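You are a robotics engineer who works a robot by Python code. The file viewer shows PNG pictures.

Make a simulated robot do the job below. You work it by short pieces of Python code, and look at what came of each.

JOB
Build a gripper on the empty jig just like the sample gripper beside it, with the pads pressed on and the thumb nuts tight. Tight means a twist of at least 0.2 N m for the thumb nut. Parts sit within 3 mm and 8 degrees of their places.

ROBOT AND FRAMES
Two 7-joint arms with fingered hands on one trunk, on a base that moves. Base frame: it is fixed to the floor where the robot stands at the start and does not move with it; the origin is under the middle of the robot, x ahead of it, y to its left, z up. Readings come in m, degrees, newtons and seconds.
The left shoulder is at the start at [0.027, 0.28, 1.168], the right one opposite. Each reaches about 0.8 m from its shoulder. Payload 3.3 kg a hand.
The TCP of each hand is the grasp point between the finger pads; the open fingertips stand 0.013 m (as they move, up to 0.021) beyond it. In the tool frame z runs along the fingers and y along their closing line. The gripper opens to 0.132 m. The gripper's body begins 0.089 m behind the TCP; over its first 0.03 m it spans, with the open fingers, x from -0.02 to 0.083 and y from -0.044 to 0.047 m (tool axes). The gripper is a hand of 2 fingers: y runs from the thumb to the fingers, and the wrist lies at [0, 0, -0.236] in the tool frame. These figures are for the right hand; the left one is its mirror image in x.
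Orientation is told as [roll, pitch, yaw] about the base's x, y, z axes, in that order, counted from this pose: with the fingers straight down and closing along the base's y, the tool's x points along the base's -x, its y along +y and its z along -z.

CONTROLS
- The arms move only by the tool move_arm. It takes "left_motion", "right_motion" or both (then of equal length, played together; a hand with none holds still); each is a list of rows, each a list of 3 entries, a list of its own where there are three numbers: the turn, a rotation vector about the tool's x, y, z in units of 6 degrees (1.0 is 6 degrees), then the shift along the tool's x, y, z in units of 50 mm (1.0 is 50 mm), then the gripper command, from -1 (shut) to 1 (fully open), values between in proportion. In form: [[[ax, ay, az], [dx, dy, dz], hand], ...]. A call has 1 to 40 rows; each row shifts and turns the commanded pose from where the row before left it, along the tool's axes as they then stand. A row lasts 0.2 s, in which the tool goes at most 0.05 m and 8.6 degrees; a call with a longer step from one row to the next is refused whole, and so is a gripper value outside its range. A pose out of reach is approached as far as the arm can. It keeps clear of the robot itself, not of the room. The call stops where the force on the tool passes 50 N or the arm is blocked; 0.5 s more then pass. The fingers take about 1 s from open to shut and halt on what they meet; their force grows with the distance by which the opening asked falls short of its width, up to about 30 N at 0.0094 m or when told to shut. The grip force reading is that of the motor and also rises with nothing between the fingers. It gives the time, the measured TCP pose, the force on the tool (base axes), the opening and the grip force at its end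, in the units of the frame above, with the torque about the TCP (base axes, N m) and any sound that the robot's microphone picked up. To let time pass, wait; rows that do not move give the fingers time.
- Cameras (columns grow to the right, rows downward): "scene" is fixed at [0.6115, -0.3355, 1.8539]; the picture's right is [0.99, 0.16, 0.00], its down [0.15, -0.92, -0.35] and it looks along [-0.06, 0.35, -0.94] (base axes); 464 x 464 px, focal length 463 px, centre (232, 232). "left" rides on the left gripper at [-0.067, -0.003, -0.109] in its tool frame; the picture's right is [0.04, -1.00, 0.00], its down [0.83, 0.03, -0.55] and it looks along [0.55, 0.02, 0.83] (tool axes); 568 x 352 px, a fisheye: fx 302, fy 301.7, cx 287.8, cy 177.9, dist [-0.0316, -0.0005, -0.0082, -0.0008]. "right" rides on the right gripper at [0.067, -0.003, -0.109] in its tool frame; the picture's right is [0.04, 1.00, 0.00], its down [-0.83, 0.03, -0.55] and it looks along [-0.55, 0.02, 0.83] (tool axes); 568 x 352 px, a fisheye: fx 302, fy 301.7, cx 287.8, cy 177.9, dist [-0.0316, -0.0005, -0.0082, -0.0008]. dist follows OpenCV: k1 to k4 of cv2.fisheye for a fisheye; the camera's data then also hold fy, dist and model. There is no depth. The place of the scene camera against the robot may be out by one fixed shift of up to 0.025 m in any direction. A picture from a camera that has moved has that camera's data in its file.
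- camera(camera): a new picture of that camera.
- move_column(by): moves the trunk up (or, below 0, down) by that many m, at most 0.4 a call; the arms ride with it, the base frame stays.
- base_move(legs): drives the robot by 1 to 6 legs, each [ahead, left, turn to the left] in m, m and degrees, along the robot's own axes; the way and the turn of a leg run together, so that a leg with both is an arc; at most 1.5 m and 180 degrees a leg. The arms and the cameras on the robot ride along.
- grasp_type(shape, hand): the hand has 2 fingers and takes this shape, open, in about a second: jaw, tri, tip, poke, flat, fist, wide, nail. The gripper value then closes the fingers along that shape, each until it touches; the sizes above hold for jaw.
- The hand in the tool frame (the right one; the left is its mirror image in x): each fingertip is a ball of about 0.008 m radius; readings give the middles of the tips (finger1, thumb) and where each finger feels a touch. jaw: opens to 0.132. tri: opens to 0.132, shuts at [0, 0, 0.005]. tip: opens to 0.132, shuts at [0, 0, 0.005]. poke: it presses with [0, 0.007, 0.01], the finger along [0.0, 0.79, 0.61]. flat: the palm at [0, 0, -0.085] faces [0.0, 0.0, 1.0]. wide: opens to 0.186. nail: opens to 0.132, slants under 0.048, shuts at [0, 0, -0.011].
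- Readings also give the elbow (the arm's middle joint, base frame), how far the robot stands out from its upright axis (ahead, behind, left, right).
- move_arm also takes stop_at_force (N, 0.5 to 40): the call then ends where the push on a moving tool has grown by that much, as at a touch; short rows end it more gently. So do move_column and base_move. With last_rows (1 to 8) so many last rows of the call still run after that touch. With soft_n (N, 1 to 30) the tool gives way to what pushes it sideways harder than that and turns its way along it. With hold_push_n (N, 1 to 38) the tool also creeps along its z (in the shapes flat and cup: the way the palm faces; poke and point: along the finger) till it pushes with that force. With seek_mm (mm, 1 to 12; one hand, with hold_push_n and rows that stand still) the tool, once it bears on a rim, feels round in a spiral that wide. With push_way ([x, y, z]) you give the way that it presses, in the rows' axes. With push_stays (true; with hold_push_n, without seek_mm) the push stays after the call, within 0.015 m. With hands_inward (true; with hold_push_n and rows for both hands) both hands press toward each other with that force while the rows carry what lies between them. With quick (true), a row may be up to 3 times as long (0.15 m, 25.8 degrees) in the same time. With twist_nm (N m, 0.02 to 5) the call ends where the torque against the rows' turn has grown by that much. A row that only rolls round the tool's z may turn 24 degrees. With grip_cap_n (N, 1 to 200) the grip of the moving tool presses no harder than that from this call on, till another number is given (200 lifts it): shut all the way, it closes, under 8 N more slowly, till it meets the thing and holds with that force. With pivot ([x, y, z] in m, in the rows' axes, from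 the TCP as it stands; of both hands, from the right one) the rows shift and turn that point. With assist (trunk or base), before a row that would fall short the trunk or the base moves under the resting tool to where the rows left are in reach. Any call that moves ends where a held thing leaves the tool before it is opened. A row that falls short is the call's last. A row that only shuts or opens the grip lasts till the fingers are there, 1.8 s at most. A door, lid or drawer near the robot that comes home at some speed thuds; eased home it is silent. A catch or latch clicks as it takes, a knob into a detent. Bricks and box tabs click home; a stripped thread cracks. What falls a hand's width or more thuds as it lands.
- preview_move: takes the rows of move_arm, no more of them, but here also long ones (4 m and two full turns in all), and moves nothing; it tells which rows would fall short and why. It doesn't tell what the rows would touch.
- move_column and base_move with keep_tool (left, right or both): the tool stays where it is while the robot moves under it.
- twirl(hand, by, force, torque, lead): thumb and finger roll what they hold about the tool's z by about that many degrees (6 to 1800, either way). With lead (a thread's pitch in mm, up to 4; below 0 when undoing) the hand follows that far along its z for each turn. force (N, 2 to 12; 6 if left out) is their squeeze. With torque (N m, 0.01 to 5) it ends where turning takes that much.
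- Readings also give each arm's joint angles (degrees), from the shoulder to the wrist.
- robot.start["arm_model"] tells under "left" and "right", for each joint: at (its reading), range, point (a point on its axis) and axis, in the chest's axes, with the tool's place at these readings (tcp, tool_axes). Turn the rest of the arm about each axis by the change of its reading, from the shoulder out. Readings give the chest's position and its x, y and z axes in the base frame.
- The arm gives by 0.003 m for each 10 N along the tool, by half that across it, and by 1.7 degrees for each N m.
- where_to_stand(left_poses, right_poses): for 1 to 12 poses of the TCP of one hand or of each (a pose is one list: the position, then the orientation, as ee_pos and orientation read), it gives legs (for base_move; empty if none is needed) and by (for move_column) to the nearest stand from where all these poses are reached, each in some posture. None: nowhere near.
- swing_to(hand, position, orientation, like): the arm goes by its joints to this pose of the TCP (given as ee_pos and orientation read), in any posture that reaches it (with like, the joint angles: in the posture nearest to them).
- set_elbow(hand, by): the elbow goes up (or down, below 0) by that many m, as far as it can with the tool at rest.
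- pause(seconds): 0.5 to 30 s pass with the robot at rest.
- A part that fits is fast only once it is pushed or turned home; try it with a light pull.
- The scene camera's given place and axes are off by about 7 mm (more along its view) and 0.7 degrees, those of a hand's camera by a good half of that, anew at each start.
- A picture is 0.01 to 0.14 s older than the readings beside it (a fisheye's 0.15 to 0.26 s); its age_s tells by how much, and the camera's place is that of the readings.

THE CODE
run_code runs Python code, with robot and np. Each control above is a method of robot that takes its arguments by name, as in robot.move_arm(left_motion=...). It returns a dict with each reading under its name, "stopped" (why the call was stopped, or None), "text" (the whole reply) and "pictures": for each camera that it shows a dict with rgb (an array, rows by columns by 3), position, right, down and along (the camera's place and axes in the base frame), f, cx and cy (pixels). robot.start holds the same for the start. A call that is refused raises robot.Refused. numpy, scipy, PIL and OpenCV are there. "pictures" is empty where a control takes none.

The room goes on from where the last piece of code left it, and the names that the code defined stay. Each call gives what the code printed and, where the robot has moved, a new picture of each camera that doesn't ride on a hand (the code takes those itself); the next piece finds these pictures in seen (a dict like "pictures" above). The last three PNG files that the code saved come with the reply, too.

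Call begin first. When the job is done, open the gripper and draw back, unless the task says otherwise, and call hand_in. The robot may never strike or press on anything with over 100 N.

Request:
begin()

```text
The code runs in /workdir/runs/start0.
time: 0.0
left_ee_pos: [0.2897, 0.1921, 1.163]
left_orientation: [0.0, 0.0, 0.0]
left_ft_force: [-0.4, 0.3, -0.6]
left_wrist_torque: [-0.03, -0.01, -0.04]
left_opening: 0.1319
left_finger_force: 0.1
left_shape: jaw
left_fingertips: [[-0.0002, 0.0743, 0.0057], [-0.0007, -0.0747, 0.005]]
left_joint angles: [158.0, 21.6, -108.8, 106.0, -83.7, 60.2, -102.8]
left_elbow: [0.1486, 0.3669, 1.4197]
right_ee_pos: [0.3441, -0.0389, 1.1677]
right_orientation: [-0.1, 0.0, 0.0]
right_ft_force: [0.1, -0.1, 0.1]
right_wrist_torque: [0.0, -0.01, -0.01]
right_opening: 0.1321
right_finger_force: 0.2
right_shape: jaw
right_fingertips: [[0.0001, 0.0742, 0.0054], [-0.0003, -0.074, 0.0059]]
right_joint angles: [156.0, -14.6, -123.8, 67.9, -73.3, 75.5, 73.6]
right_elbow: [0.1658, -0.1841, 1.4099]
trunk travel left (down, up): [-0.45, 0.311]
robot x, y, heading: [0.0015, 0.0002, -0.2]
stands out: [0.388, 0.28, 0.426, 0.342]
chest position: [0.0114, 0.0009, 1.1687]
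chest axes: [[0.9993, 0.0, -0.0362], [0.0, 1.0, -0.001], [0.0362, 0.001, 0.9993]]
at 0 s; pictures: scene
```

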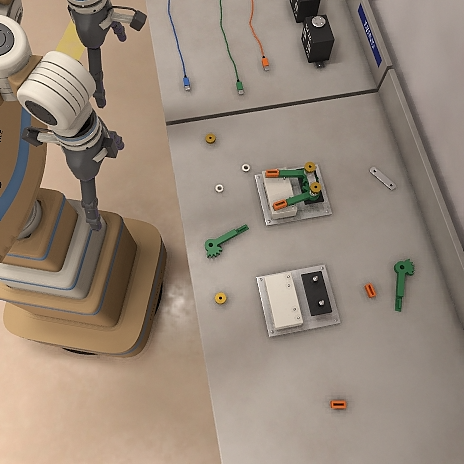

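```python
import numpy as np, cv2
from PIL import Image
print(robot.start.keys())
print(robot.start['arm_model'])
p=robot.start['pictures']['scene']
print({k:v for k,v in p.items() if k!='rgb'})
im=Image.fromarray(p['rgb']).crop((170,110,440,430)).resize((1080,1280),Image.BICUBIC); im.save('s.png')
for c in ['left','right']:
    r=robot.camera(camera=c)
    q=r['pictures'][c]
    print({k:v for k,v in q.items() if k!='rgb'})
    Image.fromarray(q['rgb']).save(c+'.png')
```

```text
dict_keys(['stopped', 'text', 'time', 'left_ee_pos', 'left_orientation', 'left_ft_force', 'left_wrist_torque', 'left_opening', 'left_finger_force', 'left_shape', 'left_fingertips', 'left_joint angles', 'left_elbow', 'right_ee_pos', 'right_orientation', 'right_ft_force', 'right_wrist_torque', 'right_opening', 'right_finger_force', 'right_shape', 'right_fingertips', 'right_joint angles', 'right_elbow', 'trunk travel left (down, up)', 'robot x, y, heading', 'stands out', 'chest position', 'chest axes', 'pictures', 'arm_model'])
{'left': {'at': [157.99, 21.62, -108.78, 106.02, -83.67, 60.19, -102.84], 'range': [[-66.0, 170.0], [-23.0, 147.0], [-147.0, 147.0], [2.0, 144.0], [-84.0, 84.0], [-115.0, 115.0], [-172.0, 172.0]], 'point': [[0.0166, 0.213, 0.0011], [0.0166, 0.2791, 0.0011], [0.0468, 0.3112, 0.0766], [0.1295, 0.3612, 0.2583], [0.2049, 0.1767, 0.2748], [0.2661, 0.1904, 0.242], [0.2682, 0.1904, 0.187]], 'axis': [[0.0, -1.0, -0.001], [-0.9282, -0.0004, 0.3721], [-0.3459, -0.3677, -0.8632], [0.8346, 0.2998, -0.4621], [-0.4508, -0.1105, -0.8858], [-0.2226, 0.9749, -0.0083], [-0.0385, -0.0003, 0.9993]], 'slides': [False, False, False, False, False, False, False], 'tcp': [0.2752, 0.1904, 0.0058], 'tool_axes': [[-0.9993, -0.0005, -0.0385], [-0.0005, 1.0, 0.0003], [0.0385, 0.0003, -0.9993]]}, 'right':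 {'at': [156.01, -14.64, -123.76, 67.85, -73.28, 75.54, 73.6], 'range': [[-66.0, 170.0], [-23.0, 147.0], [-147.0, 147.0], [2.0, 144.0], [-84.0, 84.0], [-115.0, 115.0], [-172.0, 172.0]], 'point': [[0.0166, -0.2153, 0.0006], [0.0166, -0.2814, 0.0006], [0.0508, -0.2594, 0.0779], [0.1424, -0.1853, 0.2466], [0.255, -0.0208, 0.2641], [0.3214, -0.0402, 0.249], [0.3235, -0.0402, 0.194]], 'axis': [[0.0, -1.0, -0.001], [0.9148, 0.0004, -0.404], [0.3908, 0.2518, 0.8853], [-0.8173, 0.5375, 0.2079], [0.2023, -0.0702, 0.9768], [0.2816, 0.9595, 0.0106], [0.0383, -0.0002, -0.9993]], 'slides': [False, False, False, False, False, False, False], 'tcp': [0.3304, -0.0402, 0.0128], 'tool_axes': [[-0.9993, -0.0006, -0.0383], [-0.0006, 1.0, -0.0002], [0.0383, -0.0002, -0.9993]]}}
{'position': array([ 0.6115, -0.3355,  1.8539]), 'right': array([0.9865, 0.1635, 0.    ]), 'down': array([ 0.153 , -0.923 , -0.3531]), 'along': array([-0.0577,  0.3483, -0.9356]), 'f': 462.7, 'cx': 232.0, 'cy': 232.0, 'age_s': 0.088}
{'position': array([0.3562, 0.1898, 1.2711]), 'right': array([-0.0403, -0.9992,  0.0022]), 'down': array([-0.8326,  0.0348,  0.5527]), 'along': array([-0.5523,  0.0204, -0.8333]), 'f': 302.0, 'cx': 287.8, 'cy': 177.9, 'fy': 301.7, 'dist': array([-0.0316, -0.0005, -0.0082, -0.0008]), 'model': 'fisheye', 'age_s': 0.222}
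{'position': array([ 0.2767, -0.0422,  1.2755]), 'right': array([-0.039 ,  0.9992, -0.001 ]), 'down': array([0.833 , 0.0331, 0.5523]), 'along': array([ 0.5519,  0.0207, -0.8336]), 'f': 302.0, 'cx': 287.8, 'cy': 177.9, 'fy': 301.7, 'dist': array([-0.0316, -0.0005, -0.0082, -0.0008]), 'model': 'fisheye', 'age_s': 0.158}
at 0 s; pictures: s.png, left.png, right.png
```

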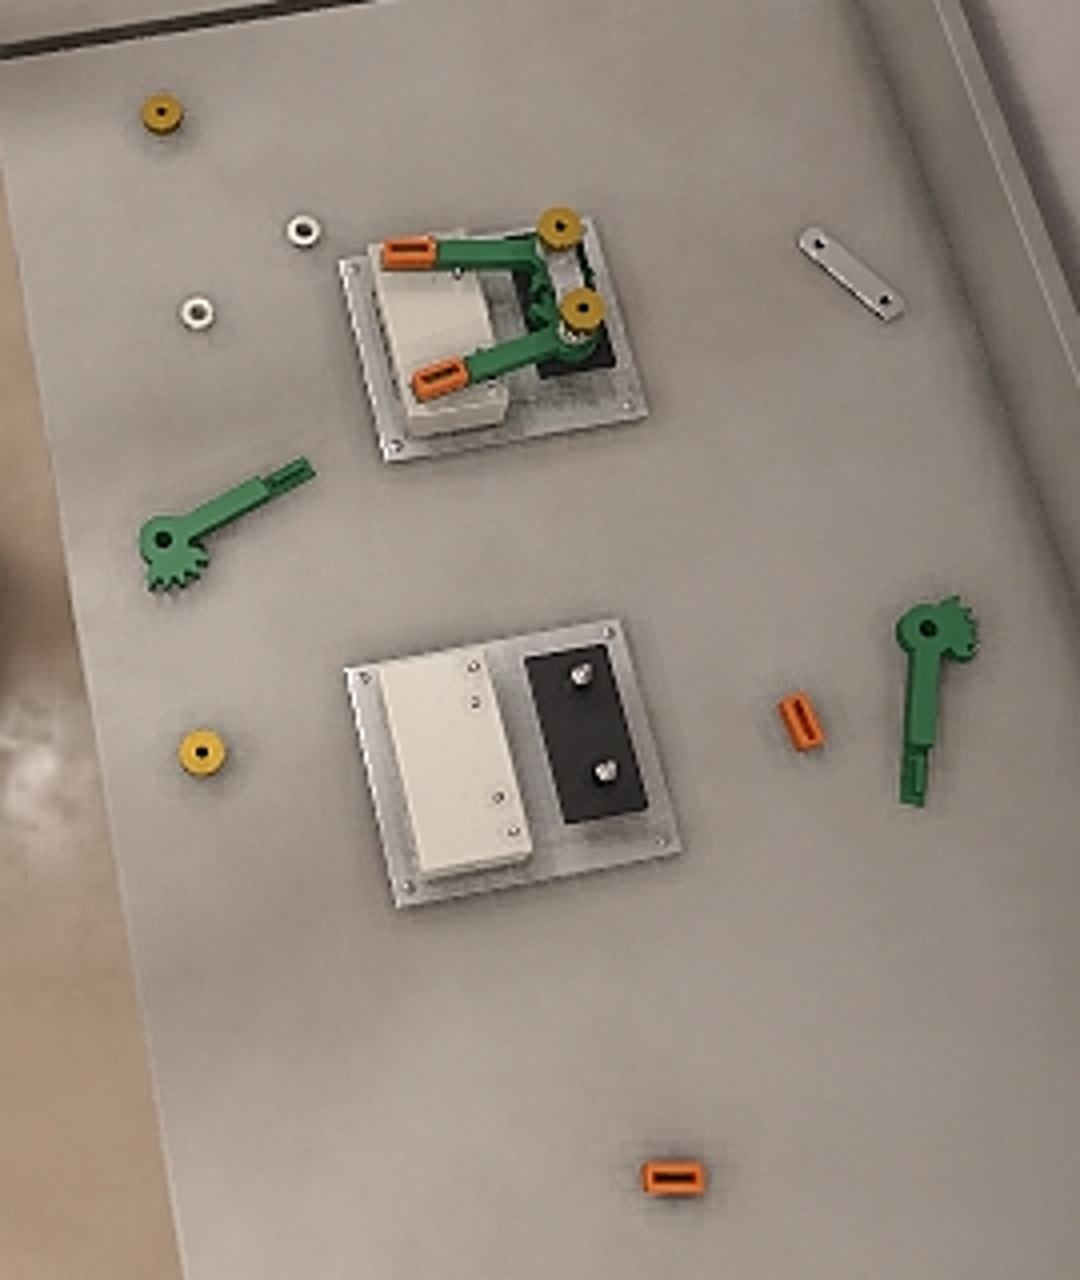

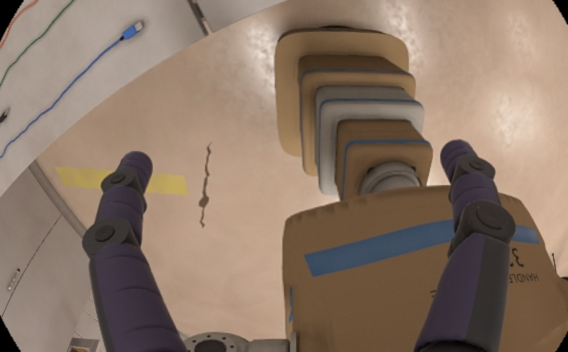

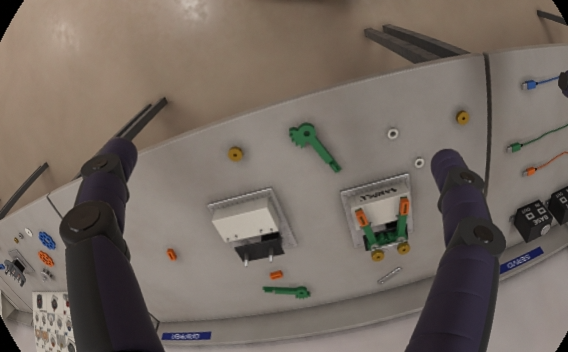

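```python
from scipy.spatial.transform import Rotation as Rot
np.set_printoptions(precision=4,suppress=True)
def ray(p,u,v):
    if 'dist' in p:
        K=np.array([[p['f'],0,p['cx']],[0,p['fy'],p['cy']],[0,0,1.]])
        x=(u-p['cx'])/p['f']; y=(v-p['cy'])/p['fy']; rd=np.hypot(x,y)
        th=rd; k=p['dist']
        for i in range(20):
            f=th*(1+k[0]*th**2+k[1]*th**4+k[2]*th**6+k[3]*th**8)-rd
            df=1+3*k[0]*th**2+5*k[1]*th**4+7*k[2]*th**6+9*k[3]*th**8
            th-=f/df
        s=np.sin(th)/rd if rd>1e-9 else 1
        d=np.array([x*s,y*s,np.cos(th)])
    else:
        d=np.array([(u-p['cx'])/p['f'],(v-p['cy'])/p['f'],1.])
    w=d[0]*np.array(p['right'])+d[1]*np.array(p['down'])+d[2]*np.array(p['along'])
    return np.array(p['position']),w/np.linalg.norm(w)
def proj(p,X):
    X=np.atleast_2d(np.array(X,float))-np.array(p['position'])
    x=X@np.array(p['right']);y=X@np.array(p['down']);z=X@np.array(p['along'])
    if 'dist' in p:
        r=np.hypot(x,y)+1e-12; th=np.arctan2(r,z);k=p['dist']
        rd=th*(1+k[0]*th**2+k[1]*th**4+k[2]*th**6+k[3]*th**8)
        return np.stack([p['cx']+p['f']*rd*x/r,p['cy']+p['fy']*rd*y/r],1)
    return np.stack([p['cx']+p['f']*x/z,p['cy']+p['f']*y/z],1)
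def onz(p,u,v,z):
    o,d=ray(p,u,v); return o+d*(z-o[2])/d[2]
def tri(obs):
    A=np.zeros((3,3));b=np.zeros(3)
    for p,u,v in obs:
        o,d=ray(p,u,v);M=np.eye(3)-np.outer(d,d);A+=M;b+=M@o
    X=np.linalg.solve(A,b)
    return X,[float(np.linalg.norm((np.eye(3)-np.outer(ray(p,u,v)[1],ray(p,u,v)[1]))@(X-ray(p,u,v)[0]))) for p,u,v in obs]
S0=robot.start['pictures']['scene']; R0=q
for n,a,b in [('nut1',(220.5,298),(235.5,154)),('nut2',(210.5,138.5),(463,118)),('w1',(219.5,188),(393,134)),('w2',(246,167.5),(420,163)),('padA',(338.5,404.5),(171.5,255)),('padB',(370.5,290.5),(277,275)),('link',(383,178.5),(389,275))]:
    print(n,tri([(S0,*a),(R0,*b)]))
```

```text
nut1 (array([ 0.5429, -0.1183,  0.8103]), [0.009000016590723274, 0.009000016590723345])
nut2 (array([0.4461, 0.3127, 0.7854]), [0.003107186689871848, 0.0031071866898719244])
w1 (array([0.4946, 0.1665, 0.7907]), [0.006129764363112408, 0.006129764363112424])
w2 (array([0.5527, 0.2383, 0.79  ]), [0.0041069449855804996, 0.004106944985580395])
padA (array([ 0.8282, -0.3013,  0.8113]), [0.007944686099645415, 0.007944686099645581])
padB (array([ 0.8845, -0.041 ,  0.8048]), [0.0056970820303874625, 0.0056970820303875215])
link (array([0.9032, 0.2615, 0.7936]), [0.004692323826549228, 0.004692323826549238])
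at 0 s; pictures: none, as the robot has not moved
```

```python
for n,a in [('edge1',(167,125)),('edge2',(222,463)),('back1',(379,92)),('back2',(463,330)),('jigTL',(256,277)),('jigTR',(325,264.5)),('jigBL',(269,337)),('jigBR',(341,323)),('stud1',(315.5,278.5)),('stud2',(321.5,302.5)),('sTL',(254,174.5)),('sBR',(332,213.5)),('f1hole',(211,245)),('f1tip',(247,227)),('f2hole',(402,267)),('f2tip',(398,311))]:
    print(n,onz(S0,*a,0.80))
print('base front', onz(S0,166,250,0.25), onz(S0,150,340,0.25), onz(S0,166,250,0.35))
for a in [(365,33),(385,28),(455,55),(165,100),(46,167),(540,14)]: print(a,onz(R0,*a,0.0))
w=robot.where_to_stand(right_poses=[[0.83,-0.30,0.81,0,0,0],[0.76,-0.07,0.85,0,0,0],[0.95,-0.05,0.81,0,0,0],[0.54,-0.12,0.81,0,0,0]])
print(w['text'])
w=robot.where_to_stand(right_poses=[[0.76,-0.07,0.85,0,0,0]])
print(w['text'])
```

```text
edge1 [0.3256 0.3294 0.8   ]
edge2 [ 0.609  -0.4455  0.8   ]
back1 [0.8778 0.5286 0.8   ]
back2 [ 1.0988 -0.091   0.8   ]
jigTL [ 0.6206 -0.0454  0.8   ]
jigTR [0.7776 0.0116 0.8   ]
jigBL [ 0.6695 -0.1779  0.8   ]
jigBR [ 0.8262 -0.1202  0.8   ]
stud1 [ 0.7588 -0.0261  0.8   ]
stud2 [ 0.7781 -0.0806  0.8   ]
sTL [0.5763 0.2209 0.8   ]
sBR [0.7824 0.1455 0.8   ]
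f1hole [0.5021 0.0155 0.8   ]
f1tip [0.5805 0.0757 0.8   ]
f2hole [0.9579 0.0353 0.8   ]
f2tip [ 0.9526 -0.0716  0.8   ]
base front [0.2863 0.1529 0.25  ] [ 0.3014 -0.1718  0.25  ] [0.3066 0.1224 0.35  ]
(365, 33) [0.3785 0.2848 0.    ]
(385, 28) [0.3433 0.3709 0.    ]
(455, 55) [0.4038 0.7404 0.    ]
(165, 100) [ 0.707  -0.6012  0.    ]
(46, 167) [ 1.0982 -1.6062  0.    ]
(540, 14) [0.0056 1.3083 0.    ]
legs: [[0.3, -0.075, 0.0], [0.0, 0.0, 60.0]]
by: 0.1
legs: [[0.15, 0.075, 0.0], [0.0, 0.0, 30.0]]
by: -0.1
at 0 s; pictures: scene
```

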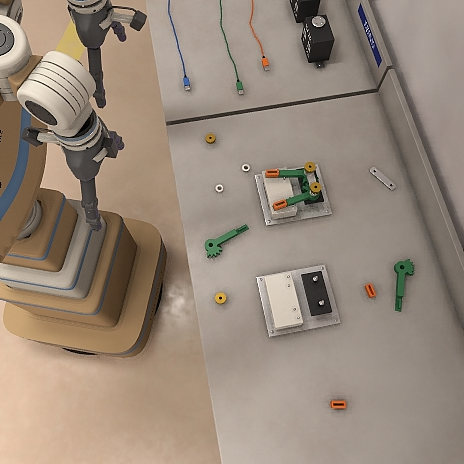

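```python
import time
RB=np.diag([-1.,1,-1])
def ori2R(o): return Rot.from_euler('xyz',o,degrees=True).as_matrix()@RB
def R2ori(R): return Rot.from_matrix(R@RB.T).as_euler('xyz',degrees=True)
ST={'r':robot.start}
def upd(r):
    if 'right_ee_pos' in r: ST['r']=r
    return r
def pose(h):
    r=ST['r']; return np.array(r[h+'_ee_pos']),ori2R(r[h+'_orientation'])
def rows_between(p0,R0_,p1,R1,g,step=0.03,astep=6.0,n=None):
    rv=Rot.from_matrix(R0_.T@R1).as_rotvec()
    if n is None: n=int(max(1,np.ceil(np.linalg.norm(p1-p0)/step),np.ceil(np.degrees(np.linalg.norm(rv))/astep)))
    rows=[];R=R0_.copy();dp=(p1-p0)/n;dR=Rot.from_rotvec(rv/n).as_matrix()
    for i in range(n):
        rows.append([list(map(float,np.degrees(rv/n)/6)),list(map(float,R.T@dp/0.05)),float(g)])
        R=R@dR
    return rows
r=robot.camera(camera='left'); print(r['text'])
L0=r['pictures']['left']
Image.fromarray(L0['rgb']).resize((1136,704),Image.BICUBIC).save('l.png')
Image.fromarray(S0['rgb']).crop((0,0,232,400)).resize((696,1200),Image.BICUBIC).save('s.png')
```

```text
taken
at 0 s; pictures: l.png, s.png
```

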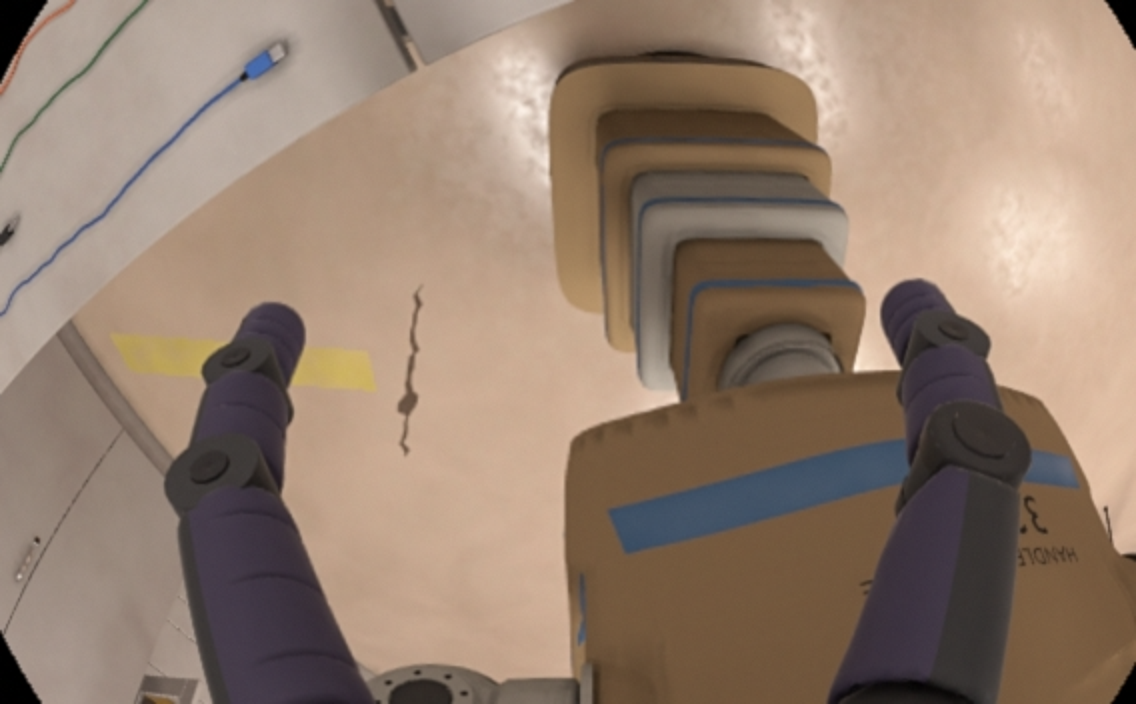

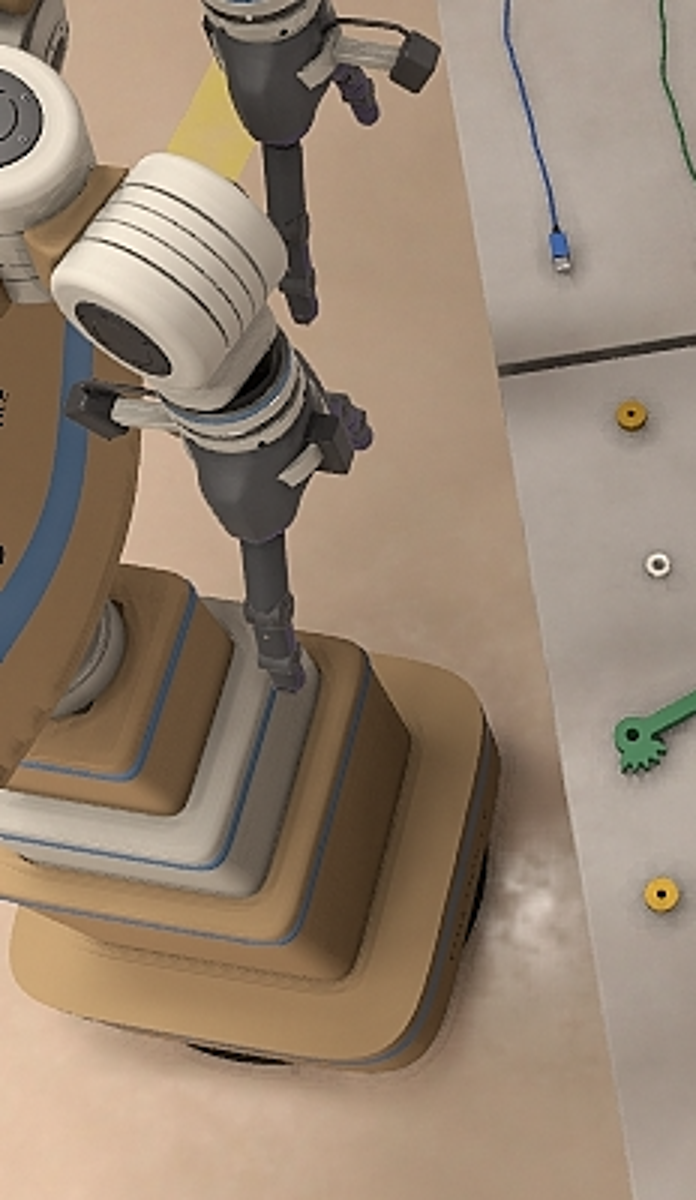

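```python
for n,a,b in [('t1FR',(135,775),(858,285)),('t1FL',(193,585),(693,287)),('t2FR',(218,863),(843,205)),('t3FR',(288,940),(826,150)),('t3FL',(362,645),(605,147)),('baseFR',(390,1050),(800,80)),('baseFL',(480,695),(565,75)),('torsoFL',(138,480),(572,440)),('torsoFR',(5,785),(1030,395))]:
    print(n,tri([(S0,a[0]/3,a[1]/3),(L0,b[0]/2,b[1]/2)]))
for a in [(305,255),(430,226),(540,228),(430,187)]:
    for x in (0.10,0.13,0.16):
        o,d=ray(L0,*a); print(a,o+d*(x-o[0])/d[0])
```

```text
t1FR (array([ 0.1071, -0.0777,  0.7829]), [0.0024515862326242653, 0.0024515862326242306])
t1FL (array([0.1072, 0.0917, 0.7864]), [0.0013120698054794777, 0.0013120698054795623])
t2FR (array([ 0.1424, -0.1125,  0.6486]), [0.0019378239995414886, 0.0019378239995415179])
t3FR (array([ 0.1724, -0.1483,  0.4981]), [0.003112015766596002, 0.0031120157665961395])
t3FL (array([0.1754, 0.159 , 0.5227]), [0.0021547083213238043, 0.002154708321323728])
baseFR (array([ 0.2324, -0.2123,  0.209 ]), [0.0003808262064189047, 0.00038082620641879917])
baseFL (array([0.2457, 0.2118, 0.2658]), [0.007204385321133747, 0.007204385321133893])
torsoFL (array([0.0226, 0.1864, 0.841 ]), [0.040715802123638664, 0.04071580212363868])
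torsoFR (array([ 0.1226, -0.1475,  0.9898]), [0.0025550658821100673, 0.0025550658821100317])
(305, 255) [0.1    0.1802 1.043 ]
(305, 255) [0.13   0.1814 1.0697]
(305, 255) [0.16   0.1825 1.0964]
(430, 226) [0.1    0.0146 1.0094]
(430, 226) [0.13   0.0351 1.04  ]
(430, 226) [0.16   0.0556 1.0707]
(540, 228) [ 0.1    -0.1804  1.0451]
(540, 228) [ 0.13   -0.1371  1.0715]
(540, 228) [ 0.16   -0.0937  1.098 ]
(430, 187) [ 0.1    -0.02    0.9238]
(430, 187) [0.13   0.0046 0.9644]
(430, 187) [0.16   0.0291 1.0051]
at 0 s; pictures: none, as the robot has not moved
```

```python
A_=np.array([0.939,0.343,0]);L_=np.array([-0.343,0.939,0])
for a in [(150,148),(250,111),(350,80),(420,63),(485,52)]:
    X=onz(R0,*a,0.80);print(a,X,X@A_,X@L_)
r=upd(robot.base_move(legs=[[0,0,20],[0,-0.23,0],[0.17,0,0]]));print(r['text'])
```

```text
(150, 148) [ 0.5331 -0.2975  0.8   ] 0.39857788626205326 -0.46216704604151937
(250, 111) [ 0.459  -0.0992  0.8   ] 0.3969979392446462 -0.2505859323975933
(350, 80) [0.3963 0.0633 0.8   ] 0.3938506070202136 -0.07650645298782176
(420, 63) [0.3513 0.1823 0.8   ] 0.39241340380466716 0.050647265444828116
(485, 52) [0.3033 0.3163 0.8   ] 0.393298918309358 0.19300696747408777
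time: 4.6
left_ee_pos: [0.4447, 0.121, 1.1614]
left_orientation: [0.0, 0.2, 19.8]
left_ft_force: [0.1, 0.1, 0.6]
left_wrist_torque: [0.0, 0.0, 0.03]
left_opening: 0.1319
left_finger_force: 0.0
left_shape: jaw
left_fingertips: [[-0.0002, 0.0743, 0.0057], [-0.0007, -0.0747, 0.005]]
left_joint angles: [157.9, 21.6, -108.8, 106.0, -83.6, 60.2, -102.9]
left_elbow: [0.2567, 0.2328, 1.4217]
right_ee_pos: [0.5762, -0.0777, 1.1668]
right_orientation: [-0.1, 0.1, 19.9]
right_ft_force: [0.0, 0.1, 0.6]
right_wrist_torque: [0.01, -0.04, 0.0]
right_opening: 0.1321
right_finger_force: 0.1
right_shape: jaw
right_fingertips: [[0.0001, 0.0742, 0.0054], [-0.0003, -0.074, 0.0059]]
right_joint angles: [156.0, -14.8, -124.0, 67.7, -73.2, 75.8, 73.5]
right_elbow: [0.4541, -0.2792, 1.4099]
trunk travel left (down, up): [-0.45, 0.311]
robot x, y, heading: [0.2377, -0.158, 19.8]
stands out: [0.389, 0.288, 0.426, 0.343]
chest position: [0.2484, -0.1539, 1.1684]
chest axes: [[0.9401, 0.3388, -0.0366], [-0.3391, 0.9408, -0.001], [0.0341, 0.0134, 0.9993]]
at 5 s; pictures: scene
```

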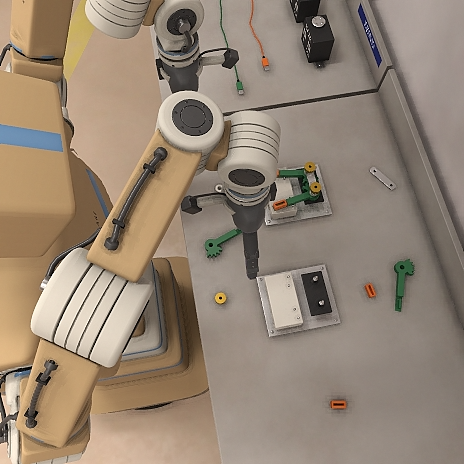

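```python
r=upd(robot.base_move(legs=[[0,0,30]]));print(r['text'])
PICS={}
def snap(h,name=None,scale=2,save=True):
    r=robot.camera(camera=h); p=r['pictures'][h]
    if name: PICS[name]=p
    if save: Image.fromarray(p['rgb']).resize((p['rgb'].shape[1]*scale,p['rgb'].shape[0]*scale),Image.BICUBIC).save((name or h)+'.png')
    return p
time.sleep(0.4)
snap('right','r1');snap('left','l1')
```

```text
time: 6.4
left_ee_pos: [0.275, 0.1861, 1.1616]
left_orientation: [-0.2, 0.1, 50.2]
left_ft_force: [-0.9, 0.2, 0.2]
left_wrist_torque: [0.04, -0.01, -0.02]
left_opening: 0.1319
left_finger_force: 0.1
left_shape: jaw
left_fingertips: [[-0.0002, 0.0743, 0.0057], [-0.0007, -0.0747, 0.005]]
left_joint angles: [157.9, 21.6, -108.8, 106.0, -83.6, 60.2, -102.8]
left_elbow: [0.0529, 0.1856, 1.4201]
right_ee_pos: [0.4889, 0.0815, 1.1669]
right_orientation: [-0.2, 0.2, 50.0]
right_ft_force: [1.5, 0.0, -0.1]
right_wrist_torque: [-0.02, -0.02, -0.03]
right_opening: 0.1321
right_finger_force: 0.0
right_shape: jaw
right_fingertips: [[0.0001, 0.0742, 0.0054], [-0.0003, -0.074, 0.0059]]
right_joint angles: [156.0, -14.7, -124.0, 67.8, -73.2, 75.7, 73.5]
right_elbow: [0.4834, -0.151, 1.41]
trunk travel left (down, up): [-0.45, 0.311]
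robot x, y, heading: [0.2379, -0.1606, 50.2]
stands out: [0.388, 0.292, 0.427, 0.342]
chest position: [0.2435, -0.1504, 1.1683]
chest axes: [[0.6413, 0.7665, -0.036], [-0.767, 0.6416, -0.0013], [0.0221, 0.0285, 0.9993]]
at 6 s; pictures: scene, r1.png, l1.png
```

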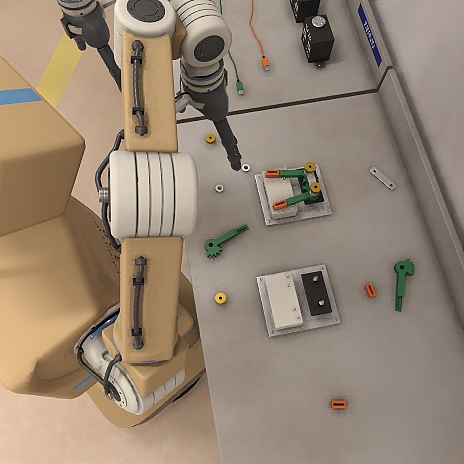

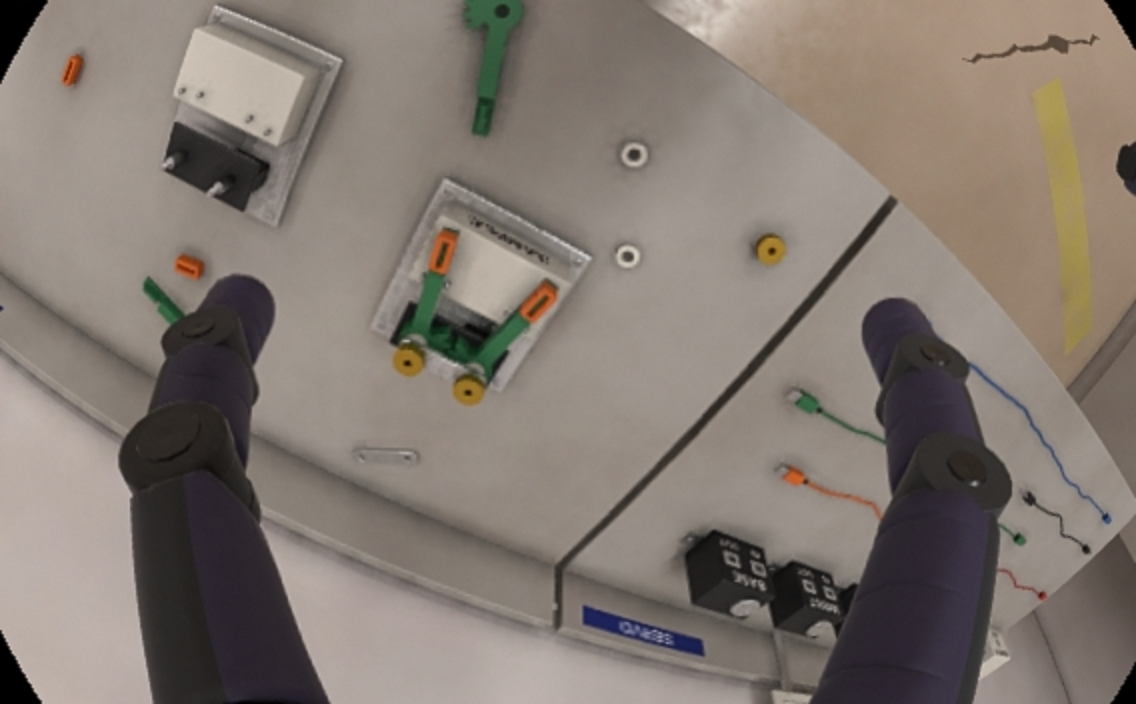

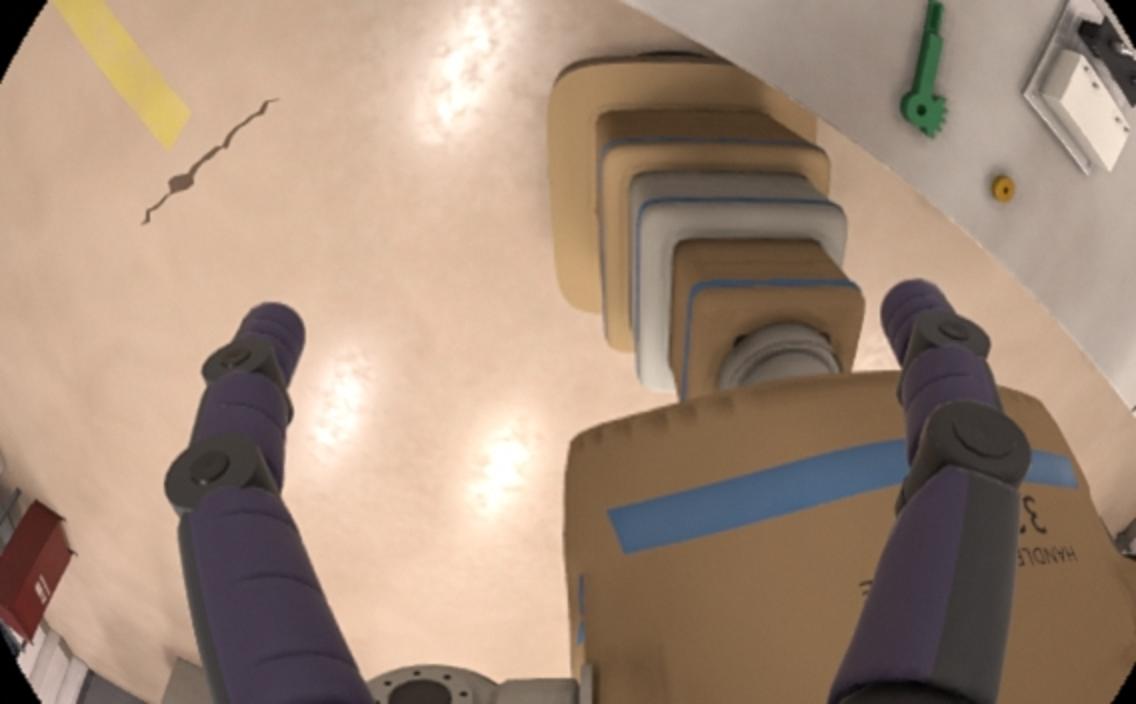

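```python
G={'left':1.0,'right':1.0}
def brief(r,h):
    s=f"t={r.get('time')} pos={r[h+'_ee_pos']} ori={r[h+'_orientation']} F={r[h+'_ft_force']} T={r[h+'_wrist_torque']} open={r[h+'_opening']} ff={r[h+'_finger_force']} stopped={r['stopped']}"
    extra=[l for l in r['text'].split('\n') if not any(l.startswith(k) for k in ['time','left_','right_','trunk travel','robot x','stands out','chest '])]
    extra+=[l for l in r['text'].split('\n') if l.startswith(h) and 'touch' in l]
    print(s, *extra)
def prev(h,p,o):
    p0,R0_=pose(h); R1=ori2R(o) if np.ndim(o)==1 else o
    rows=rows_between(p0,R0_,np.array(p,float),R1,G[h],0.04,8)
    return robot.preview_move(**{h+'_motion':rows[:40]})
def mv(h,p,o=None,g=None,step=0.03,astep=6,hold=0,quiet=False,n=None,**kw):
    p0,R0_=pose(h)
    R1=R0_ if o is None else (ori2R(o) if np.ndim(o)==1 else o)
    if g is not None: G[h]=g
    rows=rows_between(p0,R0_,np.array(p,float),R1,G[h],step,astep,n)
    rows+= [[[0,0,0],[0,0,0],float(G[h])]]*hold
    for i in range(0,len(rows),40):
        r=upd(robot.move_arm(**{h+'_motion':rows[i:i+40]},**kw))
        if r['stopped']: break
    if not quiet or r['stopped']: brief(r,h)
    return r
print(prev('right',[0.68,0.16,0.97],[0,0,20])['text'])
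print(prev('right',[0.76,-0.07,0.90],[0,0,20])['text'])
```

```text
right hand would fall short: row 8 (row 8: joint 3 at its end (1 is at the shoulder); short by 0.013 m and 1.0 degrees; another posture of the arm reaches the last pose; with assist the robot looks for a place from which the rows are in reach)
right fingertips at the last pose, as now bent (base frame): [[0.654, 0.227, 0.967], [0.705, 0.089, 0.966]]
every row is in reach
right fingertips at the last pose, as now bent (base frame): [[0.735, -0.002, 0.896], [0.786, -0.141, 0.896]]
at 6 s; pictures: scene
```

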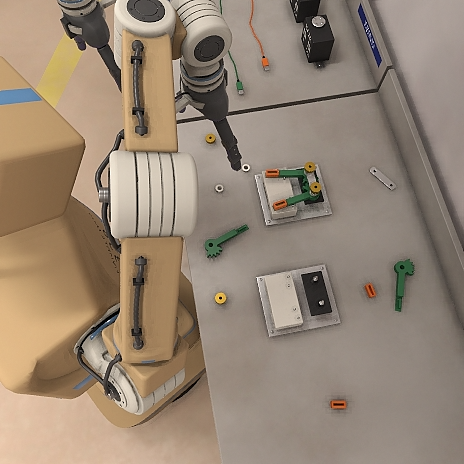

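```python
r=mv('right',[0.66,0.14,0.98],[0,0,20]); print(r['right_joint angles'],r['right_elbow'],r['chest position'])
time.sleep(0.4)
p=snap('right','r2')
```

```text
t=9.4 pos=[0.6615, 0.138, 0.9823] ori=[0.1, -0.2, 19.8] F=[0.4, -0.9, -0.1] T=[0.01, 0.01, -0.02] open=0.1321 ff=0.1 stopped=None right joints allow a turn about the tool's z of: [100.0, -280.0]
[121.1, -7.1, -134.6, 53.5, -67.1, 50.9, 89.7] [0.5968, -0.0869, 1.2903] [0.2461, -0.15, 1.1685]
at 9 s; pictures: scene, r2.png
```

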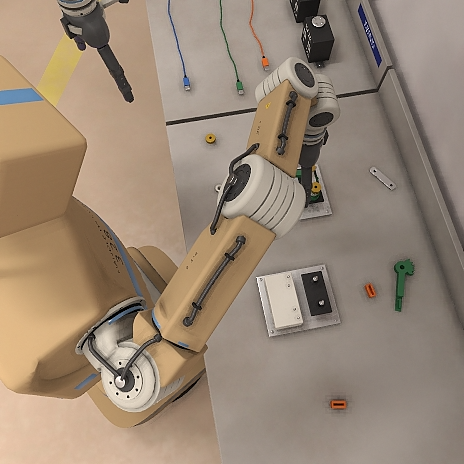

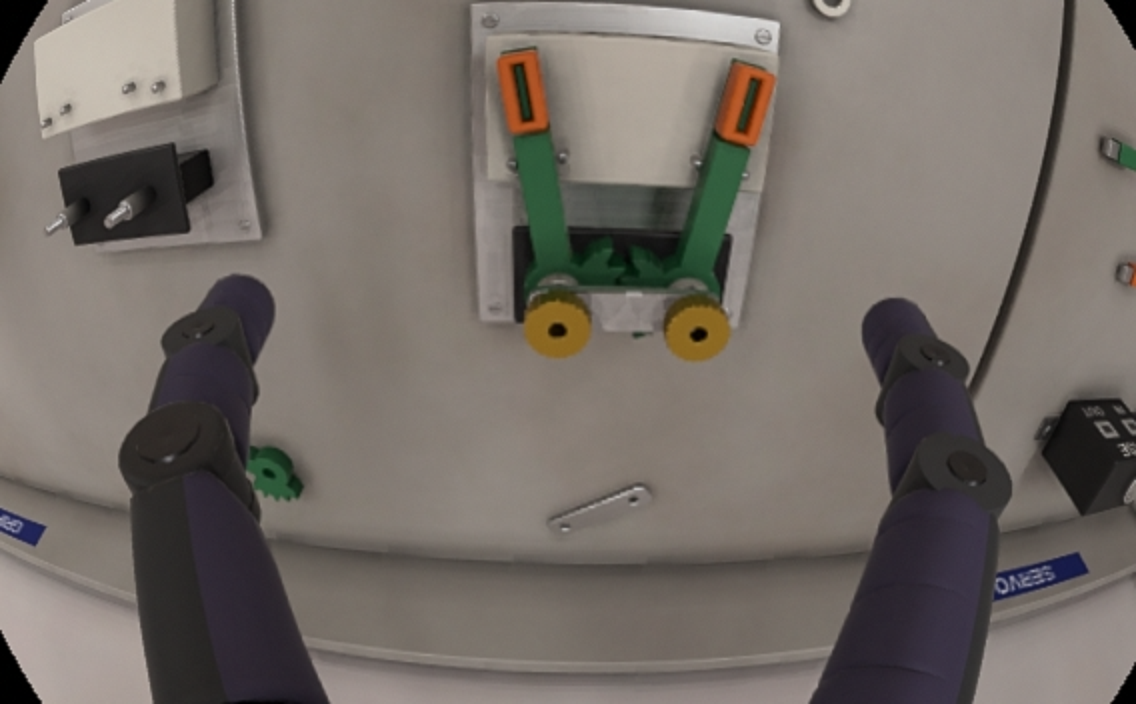

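```python
def snap(h,name=None,scale=2,save=True,wait=0.35):
    time.sleep(wait)
    r=robot.camera(camera=h); p=dict(r['pictures'][h])
    p['hand']=h; p['tool']=pose(h)
    if name: PICS[name]=p
    if save: Image.fromarray(p['rgb']).resize((p['rgb'].shape[1]*scale,p['rgb'].shape[0]*scale),Image.BICUBIC).save((name or h)+'.png')
    return p
def crop(p,box,s,fn,grid=0):
    if isinstance(p,str): p=PICS[p]
    x0,y0,x1,y1=map(int,box)
    im=np.array(Image.fromarray(p['rgb']).crop((x0,y0,x1,y1)).resize(((x1-x0)*s,(y1-y0)*s),Image.BICUBIC))
    if grid:
        for x in range((x0//grid+1)*grid,x1,grid):
            X=int((x-x0+0.5)*s); cv2.line(im,(X,0),(X,8),(255,0,0),1); cv2.putText(im,str(x),(X-12,20),cv2.FONT_HERSHEY_SIMPLEX,0.4,(255,0,0),1)
        for y in range((y0//grid+1)*grid,y1,grid):
            Y=int((y-y0+0.5)*s); cv2.line(im,(0,Y),(8,Y),(255,0,0),1); cv2.putText(im,str(y),(10,Y+4),cv2.FONT_HERSHEY_SIMPLEX,0.4,(255,0,0),1)
    if fn: Image.fromarray(im).save(fn)
    return im
PICS['r2']['tool']=pose('right');PICS['r2']['hand']='right'
print(tri([(PICS['r1'],409/2,361/2),(PICS['r2'],557/2,330/2)]),tri([(PICS['r1'],468/2,392/2),(PICS['r2'],698/2,334/2)]))
print(tri([(PICS['r1'],443/2,251/2),(PICS['r2'],523/2,92/2)]))
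print(prev('right',[0.69,0.185,0.94],[0,-30,20])['text'])
```

```text
(array([0.7095, 0.1502, 0.8943]), [0.001300786277057224, 0.0013007862770571784]) (array([0.6943, 0.2036, 0.8889]), [0.000627173927423161, 0.0006271739274231296])
(array([0.6362, 0.1061, 0.8627]), [0.0006027856642563243, 0.0006027856642562654])
every row is in reach
right fingertips at the last pose, as now bent (base frame): [[0.665, 0.255, 0.935], [0.716, 0.117, 0.935]]
at 9 s; pictures: scene
```

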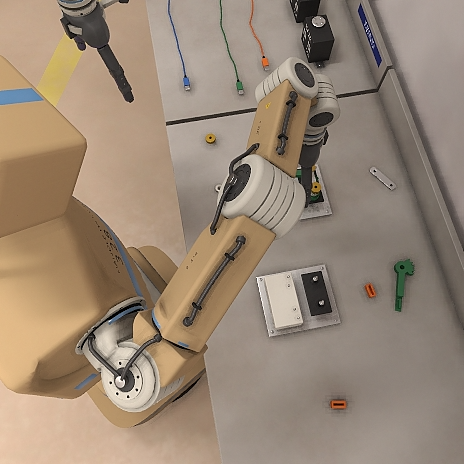

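```python
r=mv('right',[0.70,0.177,0.915],[0,-38,20],stop_at_force=5)
p=snap('right','r3'); crop(p,(180,60,420,240),5,'c.png')
```

```text
t=13.9 pos=[0.6971, 0.1777, 0.9129] ori=[-0.1, -37.5, 20.3] F=[0.0, -0.2, -0.2] T=[-0.03, 0.01, 0.03] open=0.1321 ff=0.0 stopped=None right joints allow a turn about the tool's z of: [70.0, -50.0]
at 14 s; pictures: scene, r3.png, c.png
```

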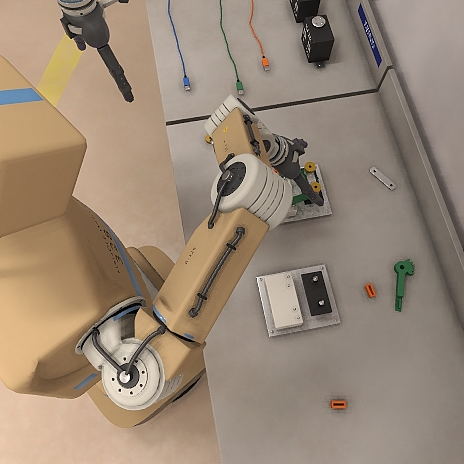

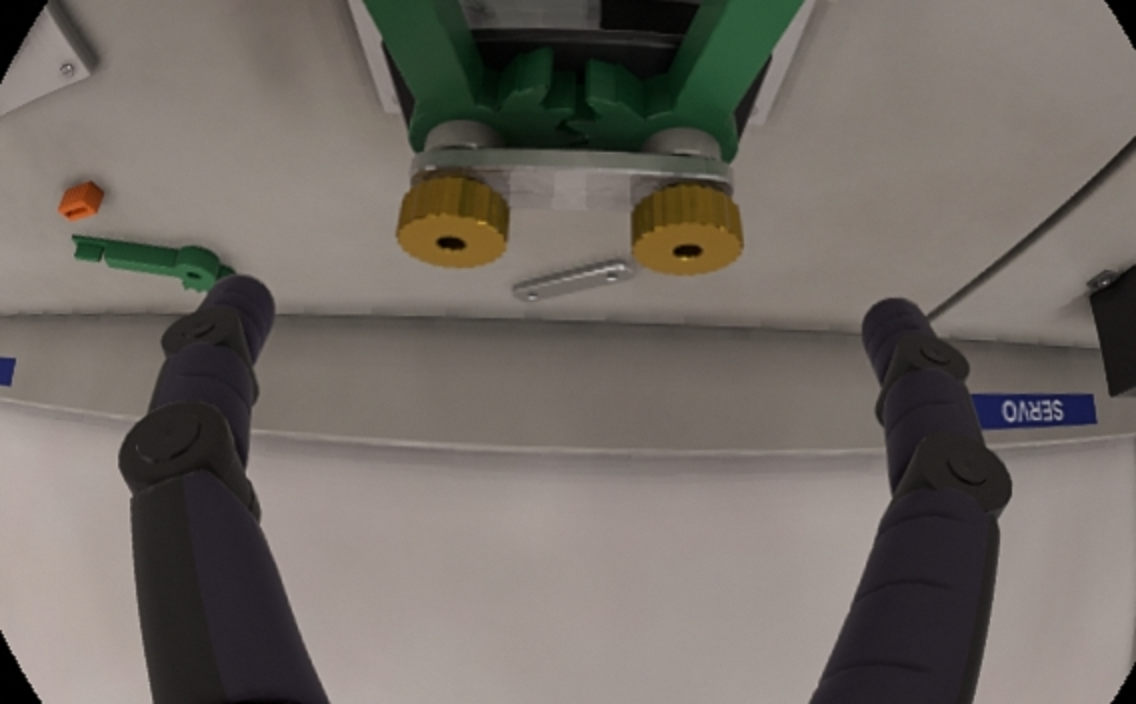

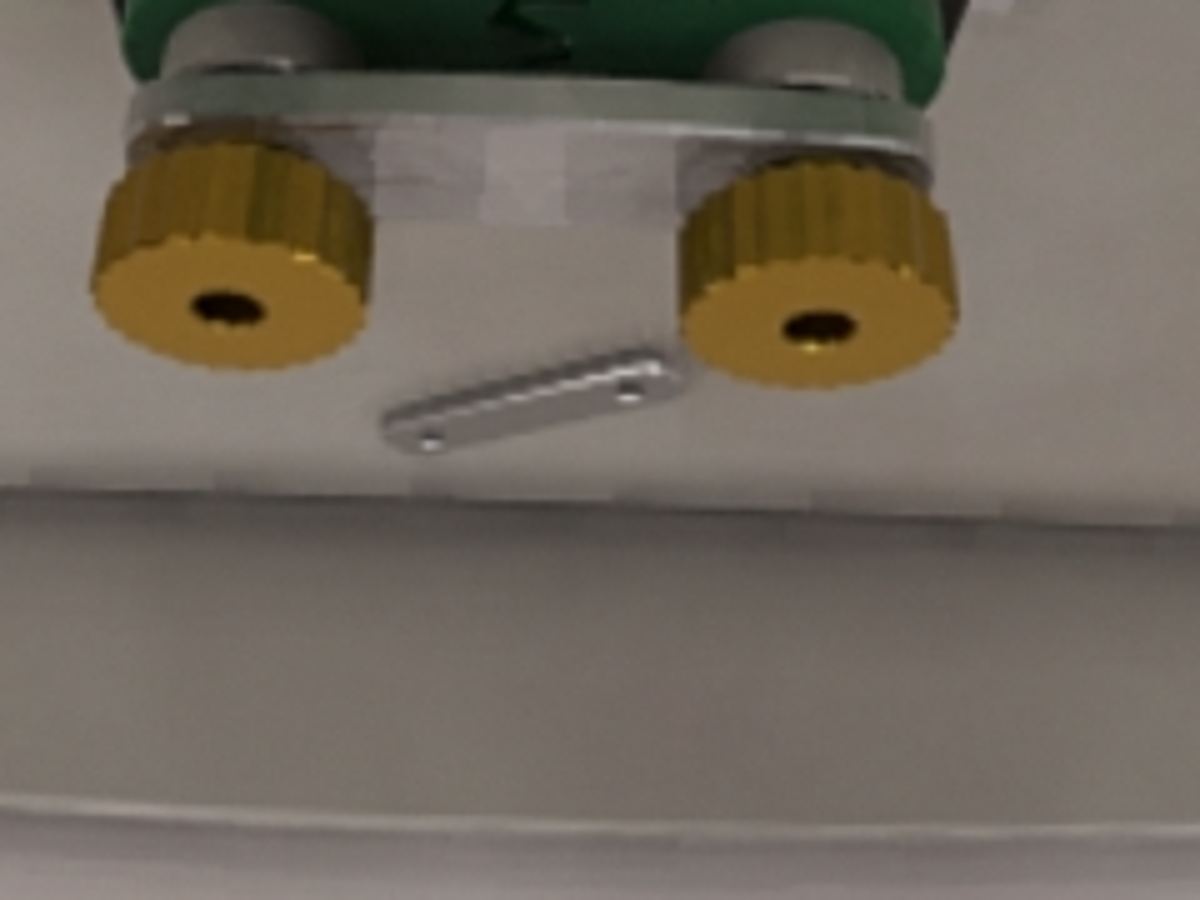

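```python
r=mv('right',[0.635,0.153,0.90],[0,-25,20],stop_at_force=5)
p=snap('right','r4')
r=mv('right',[0.67,0.14,0.93],[0,-25,20],stop_at_force=5)
print(prev('right',[0.665,0.13,0.92],[0,-30,95])['text'])
```

```text
t=17.1 pos=[0.6376, 0.1532, 0.9013] ori=[0.4, -25.5, 19.8] F=[-0.4, 0.7, -0.7] T=[-0.01, 0.06, 0.0] open=0.1321 ff=0.0 stopped=None right joints allow a turn about the tool's z of: [60.0, -90.0]
t=19.4 pos=[0.6688, 0.1388, 0.93] ori=[-0.3, -24.8, 20.2] F=[0.6, -0.8, -1.2] T=[-0.01, 0.0, 0.02] open=0.1321 ff=0.0 stopped=None right joints allow a turn about the tool's z of: [60.0, -140.0]
every row is in reach
right fingertips at the last pose, as now bent (base frame): [[0.591, 0.127, 0.915], [0.738, 0.14, 0.916]]
at 19 s; pictures: scene, r4.png
```

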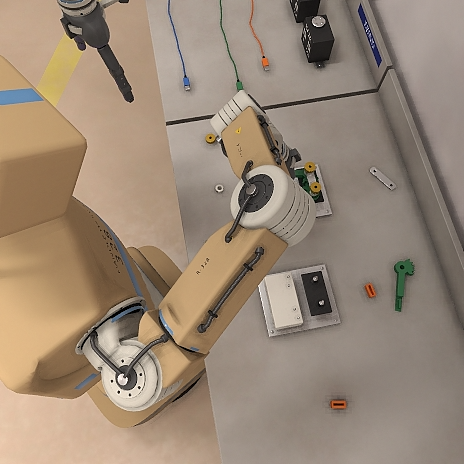

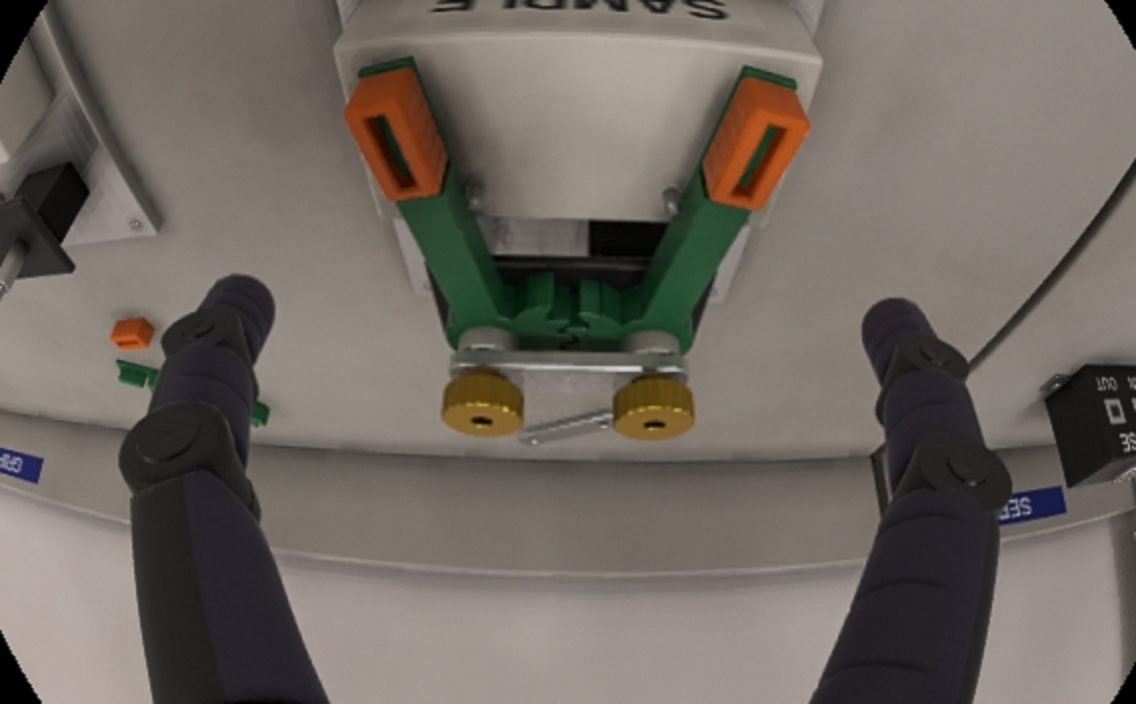

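```python
r=mv('right',[0.67,0.11,0.93],[0,-30,100],stop_at_force=5)
r=mv('right',[0.672,0.10,0.895],[0,-30,105],stop_at_force=5)
p=snap('right','r5')
crop('r4',(150,15,430,125),5,'c.png')
```

```text
t=23.2 pos=[0.6684, 0.1112, 0.9284] ori=[-0.1, -30.2, 99.9] F=[-1.0, 0.7, 0.5] T=[0.01, -0.02, 0.01] open=0.1321 ff=0.1 stopped=None right joints allow a turn about the tool's z of: [160.0, -200.0]
t=25.1 pos=[0.6742, 0.1003, 0.8956] ori=[0.3, -30.1, 105.1] F=[0.6, 1.0, -0.7] T=[0.03, -0.01, -0.02] open=0.1321 ff=0.1 stopped=None right joints allow a turn about the tool's z of: [170.0, -190.0]
at 25 s; pictures: scene, r5.png, c.png
```

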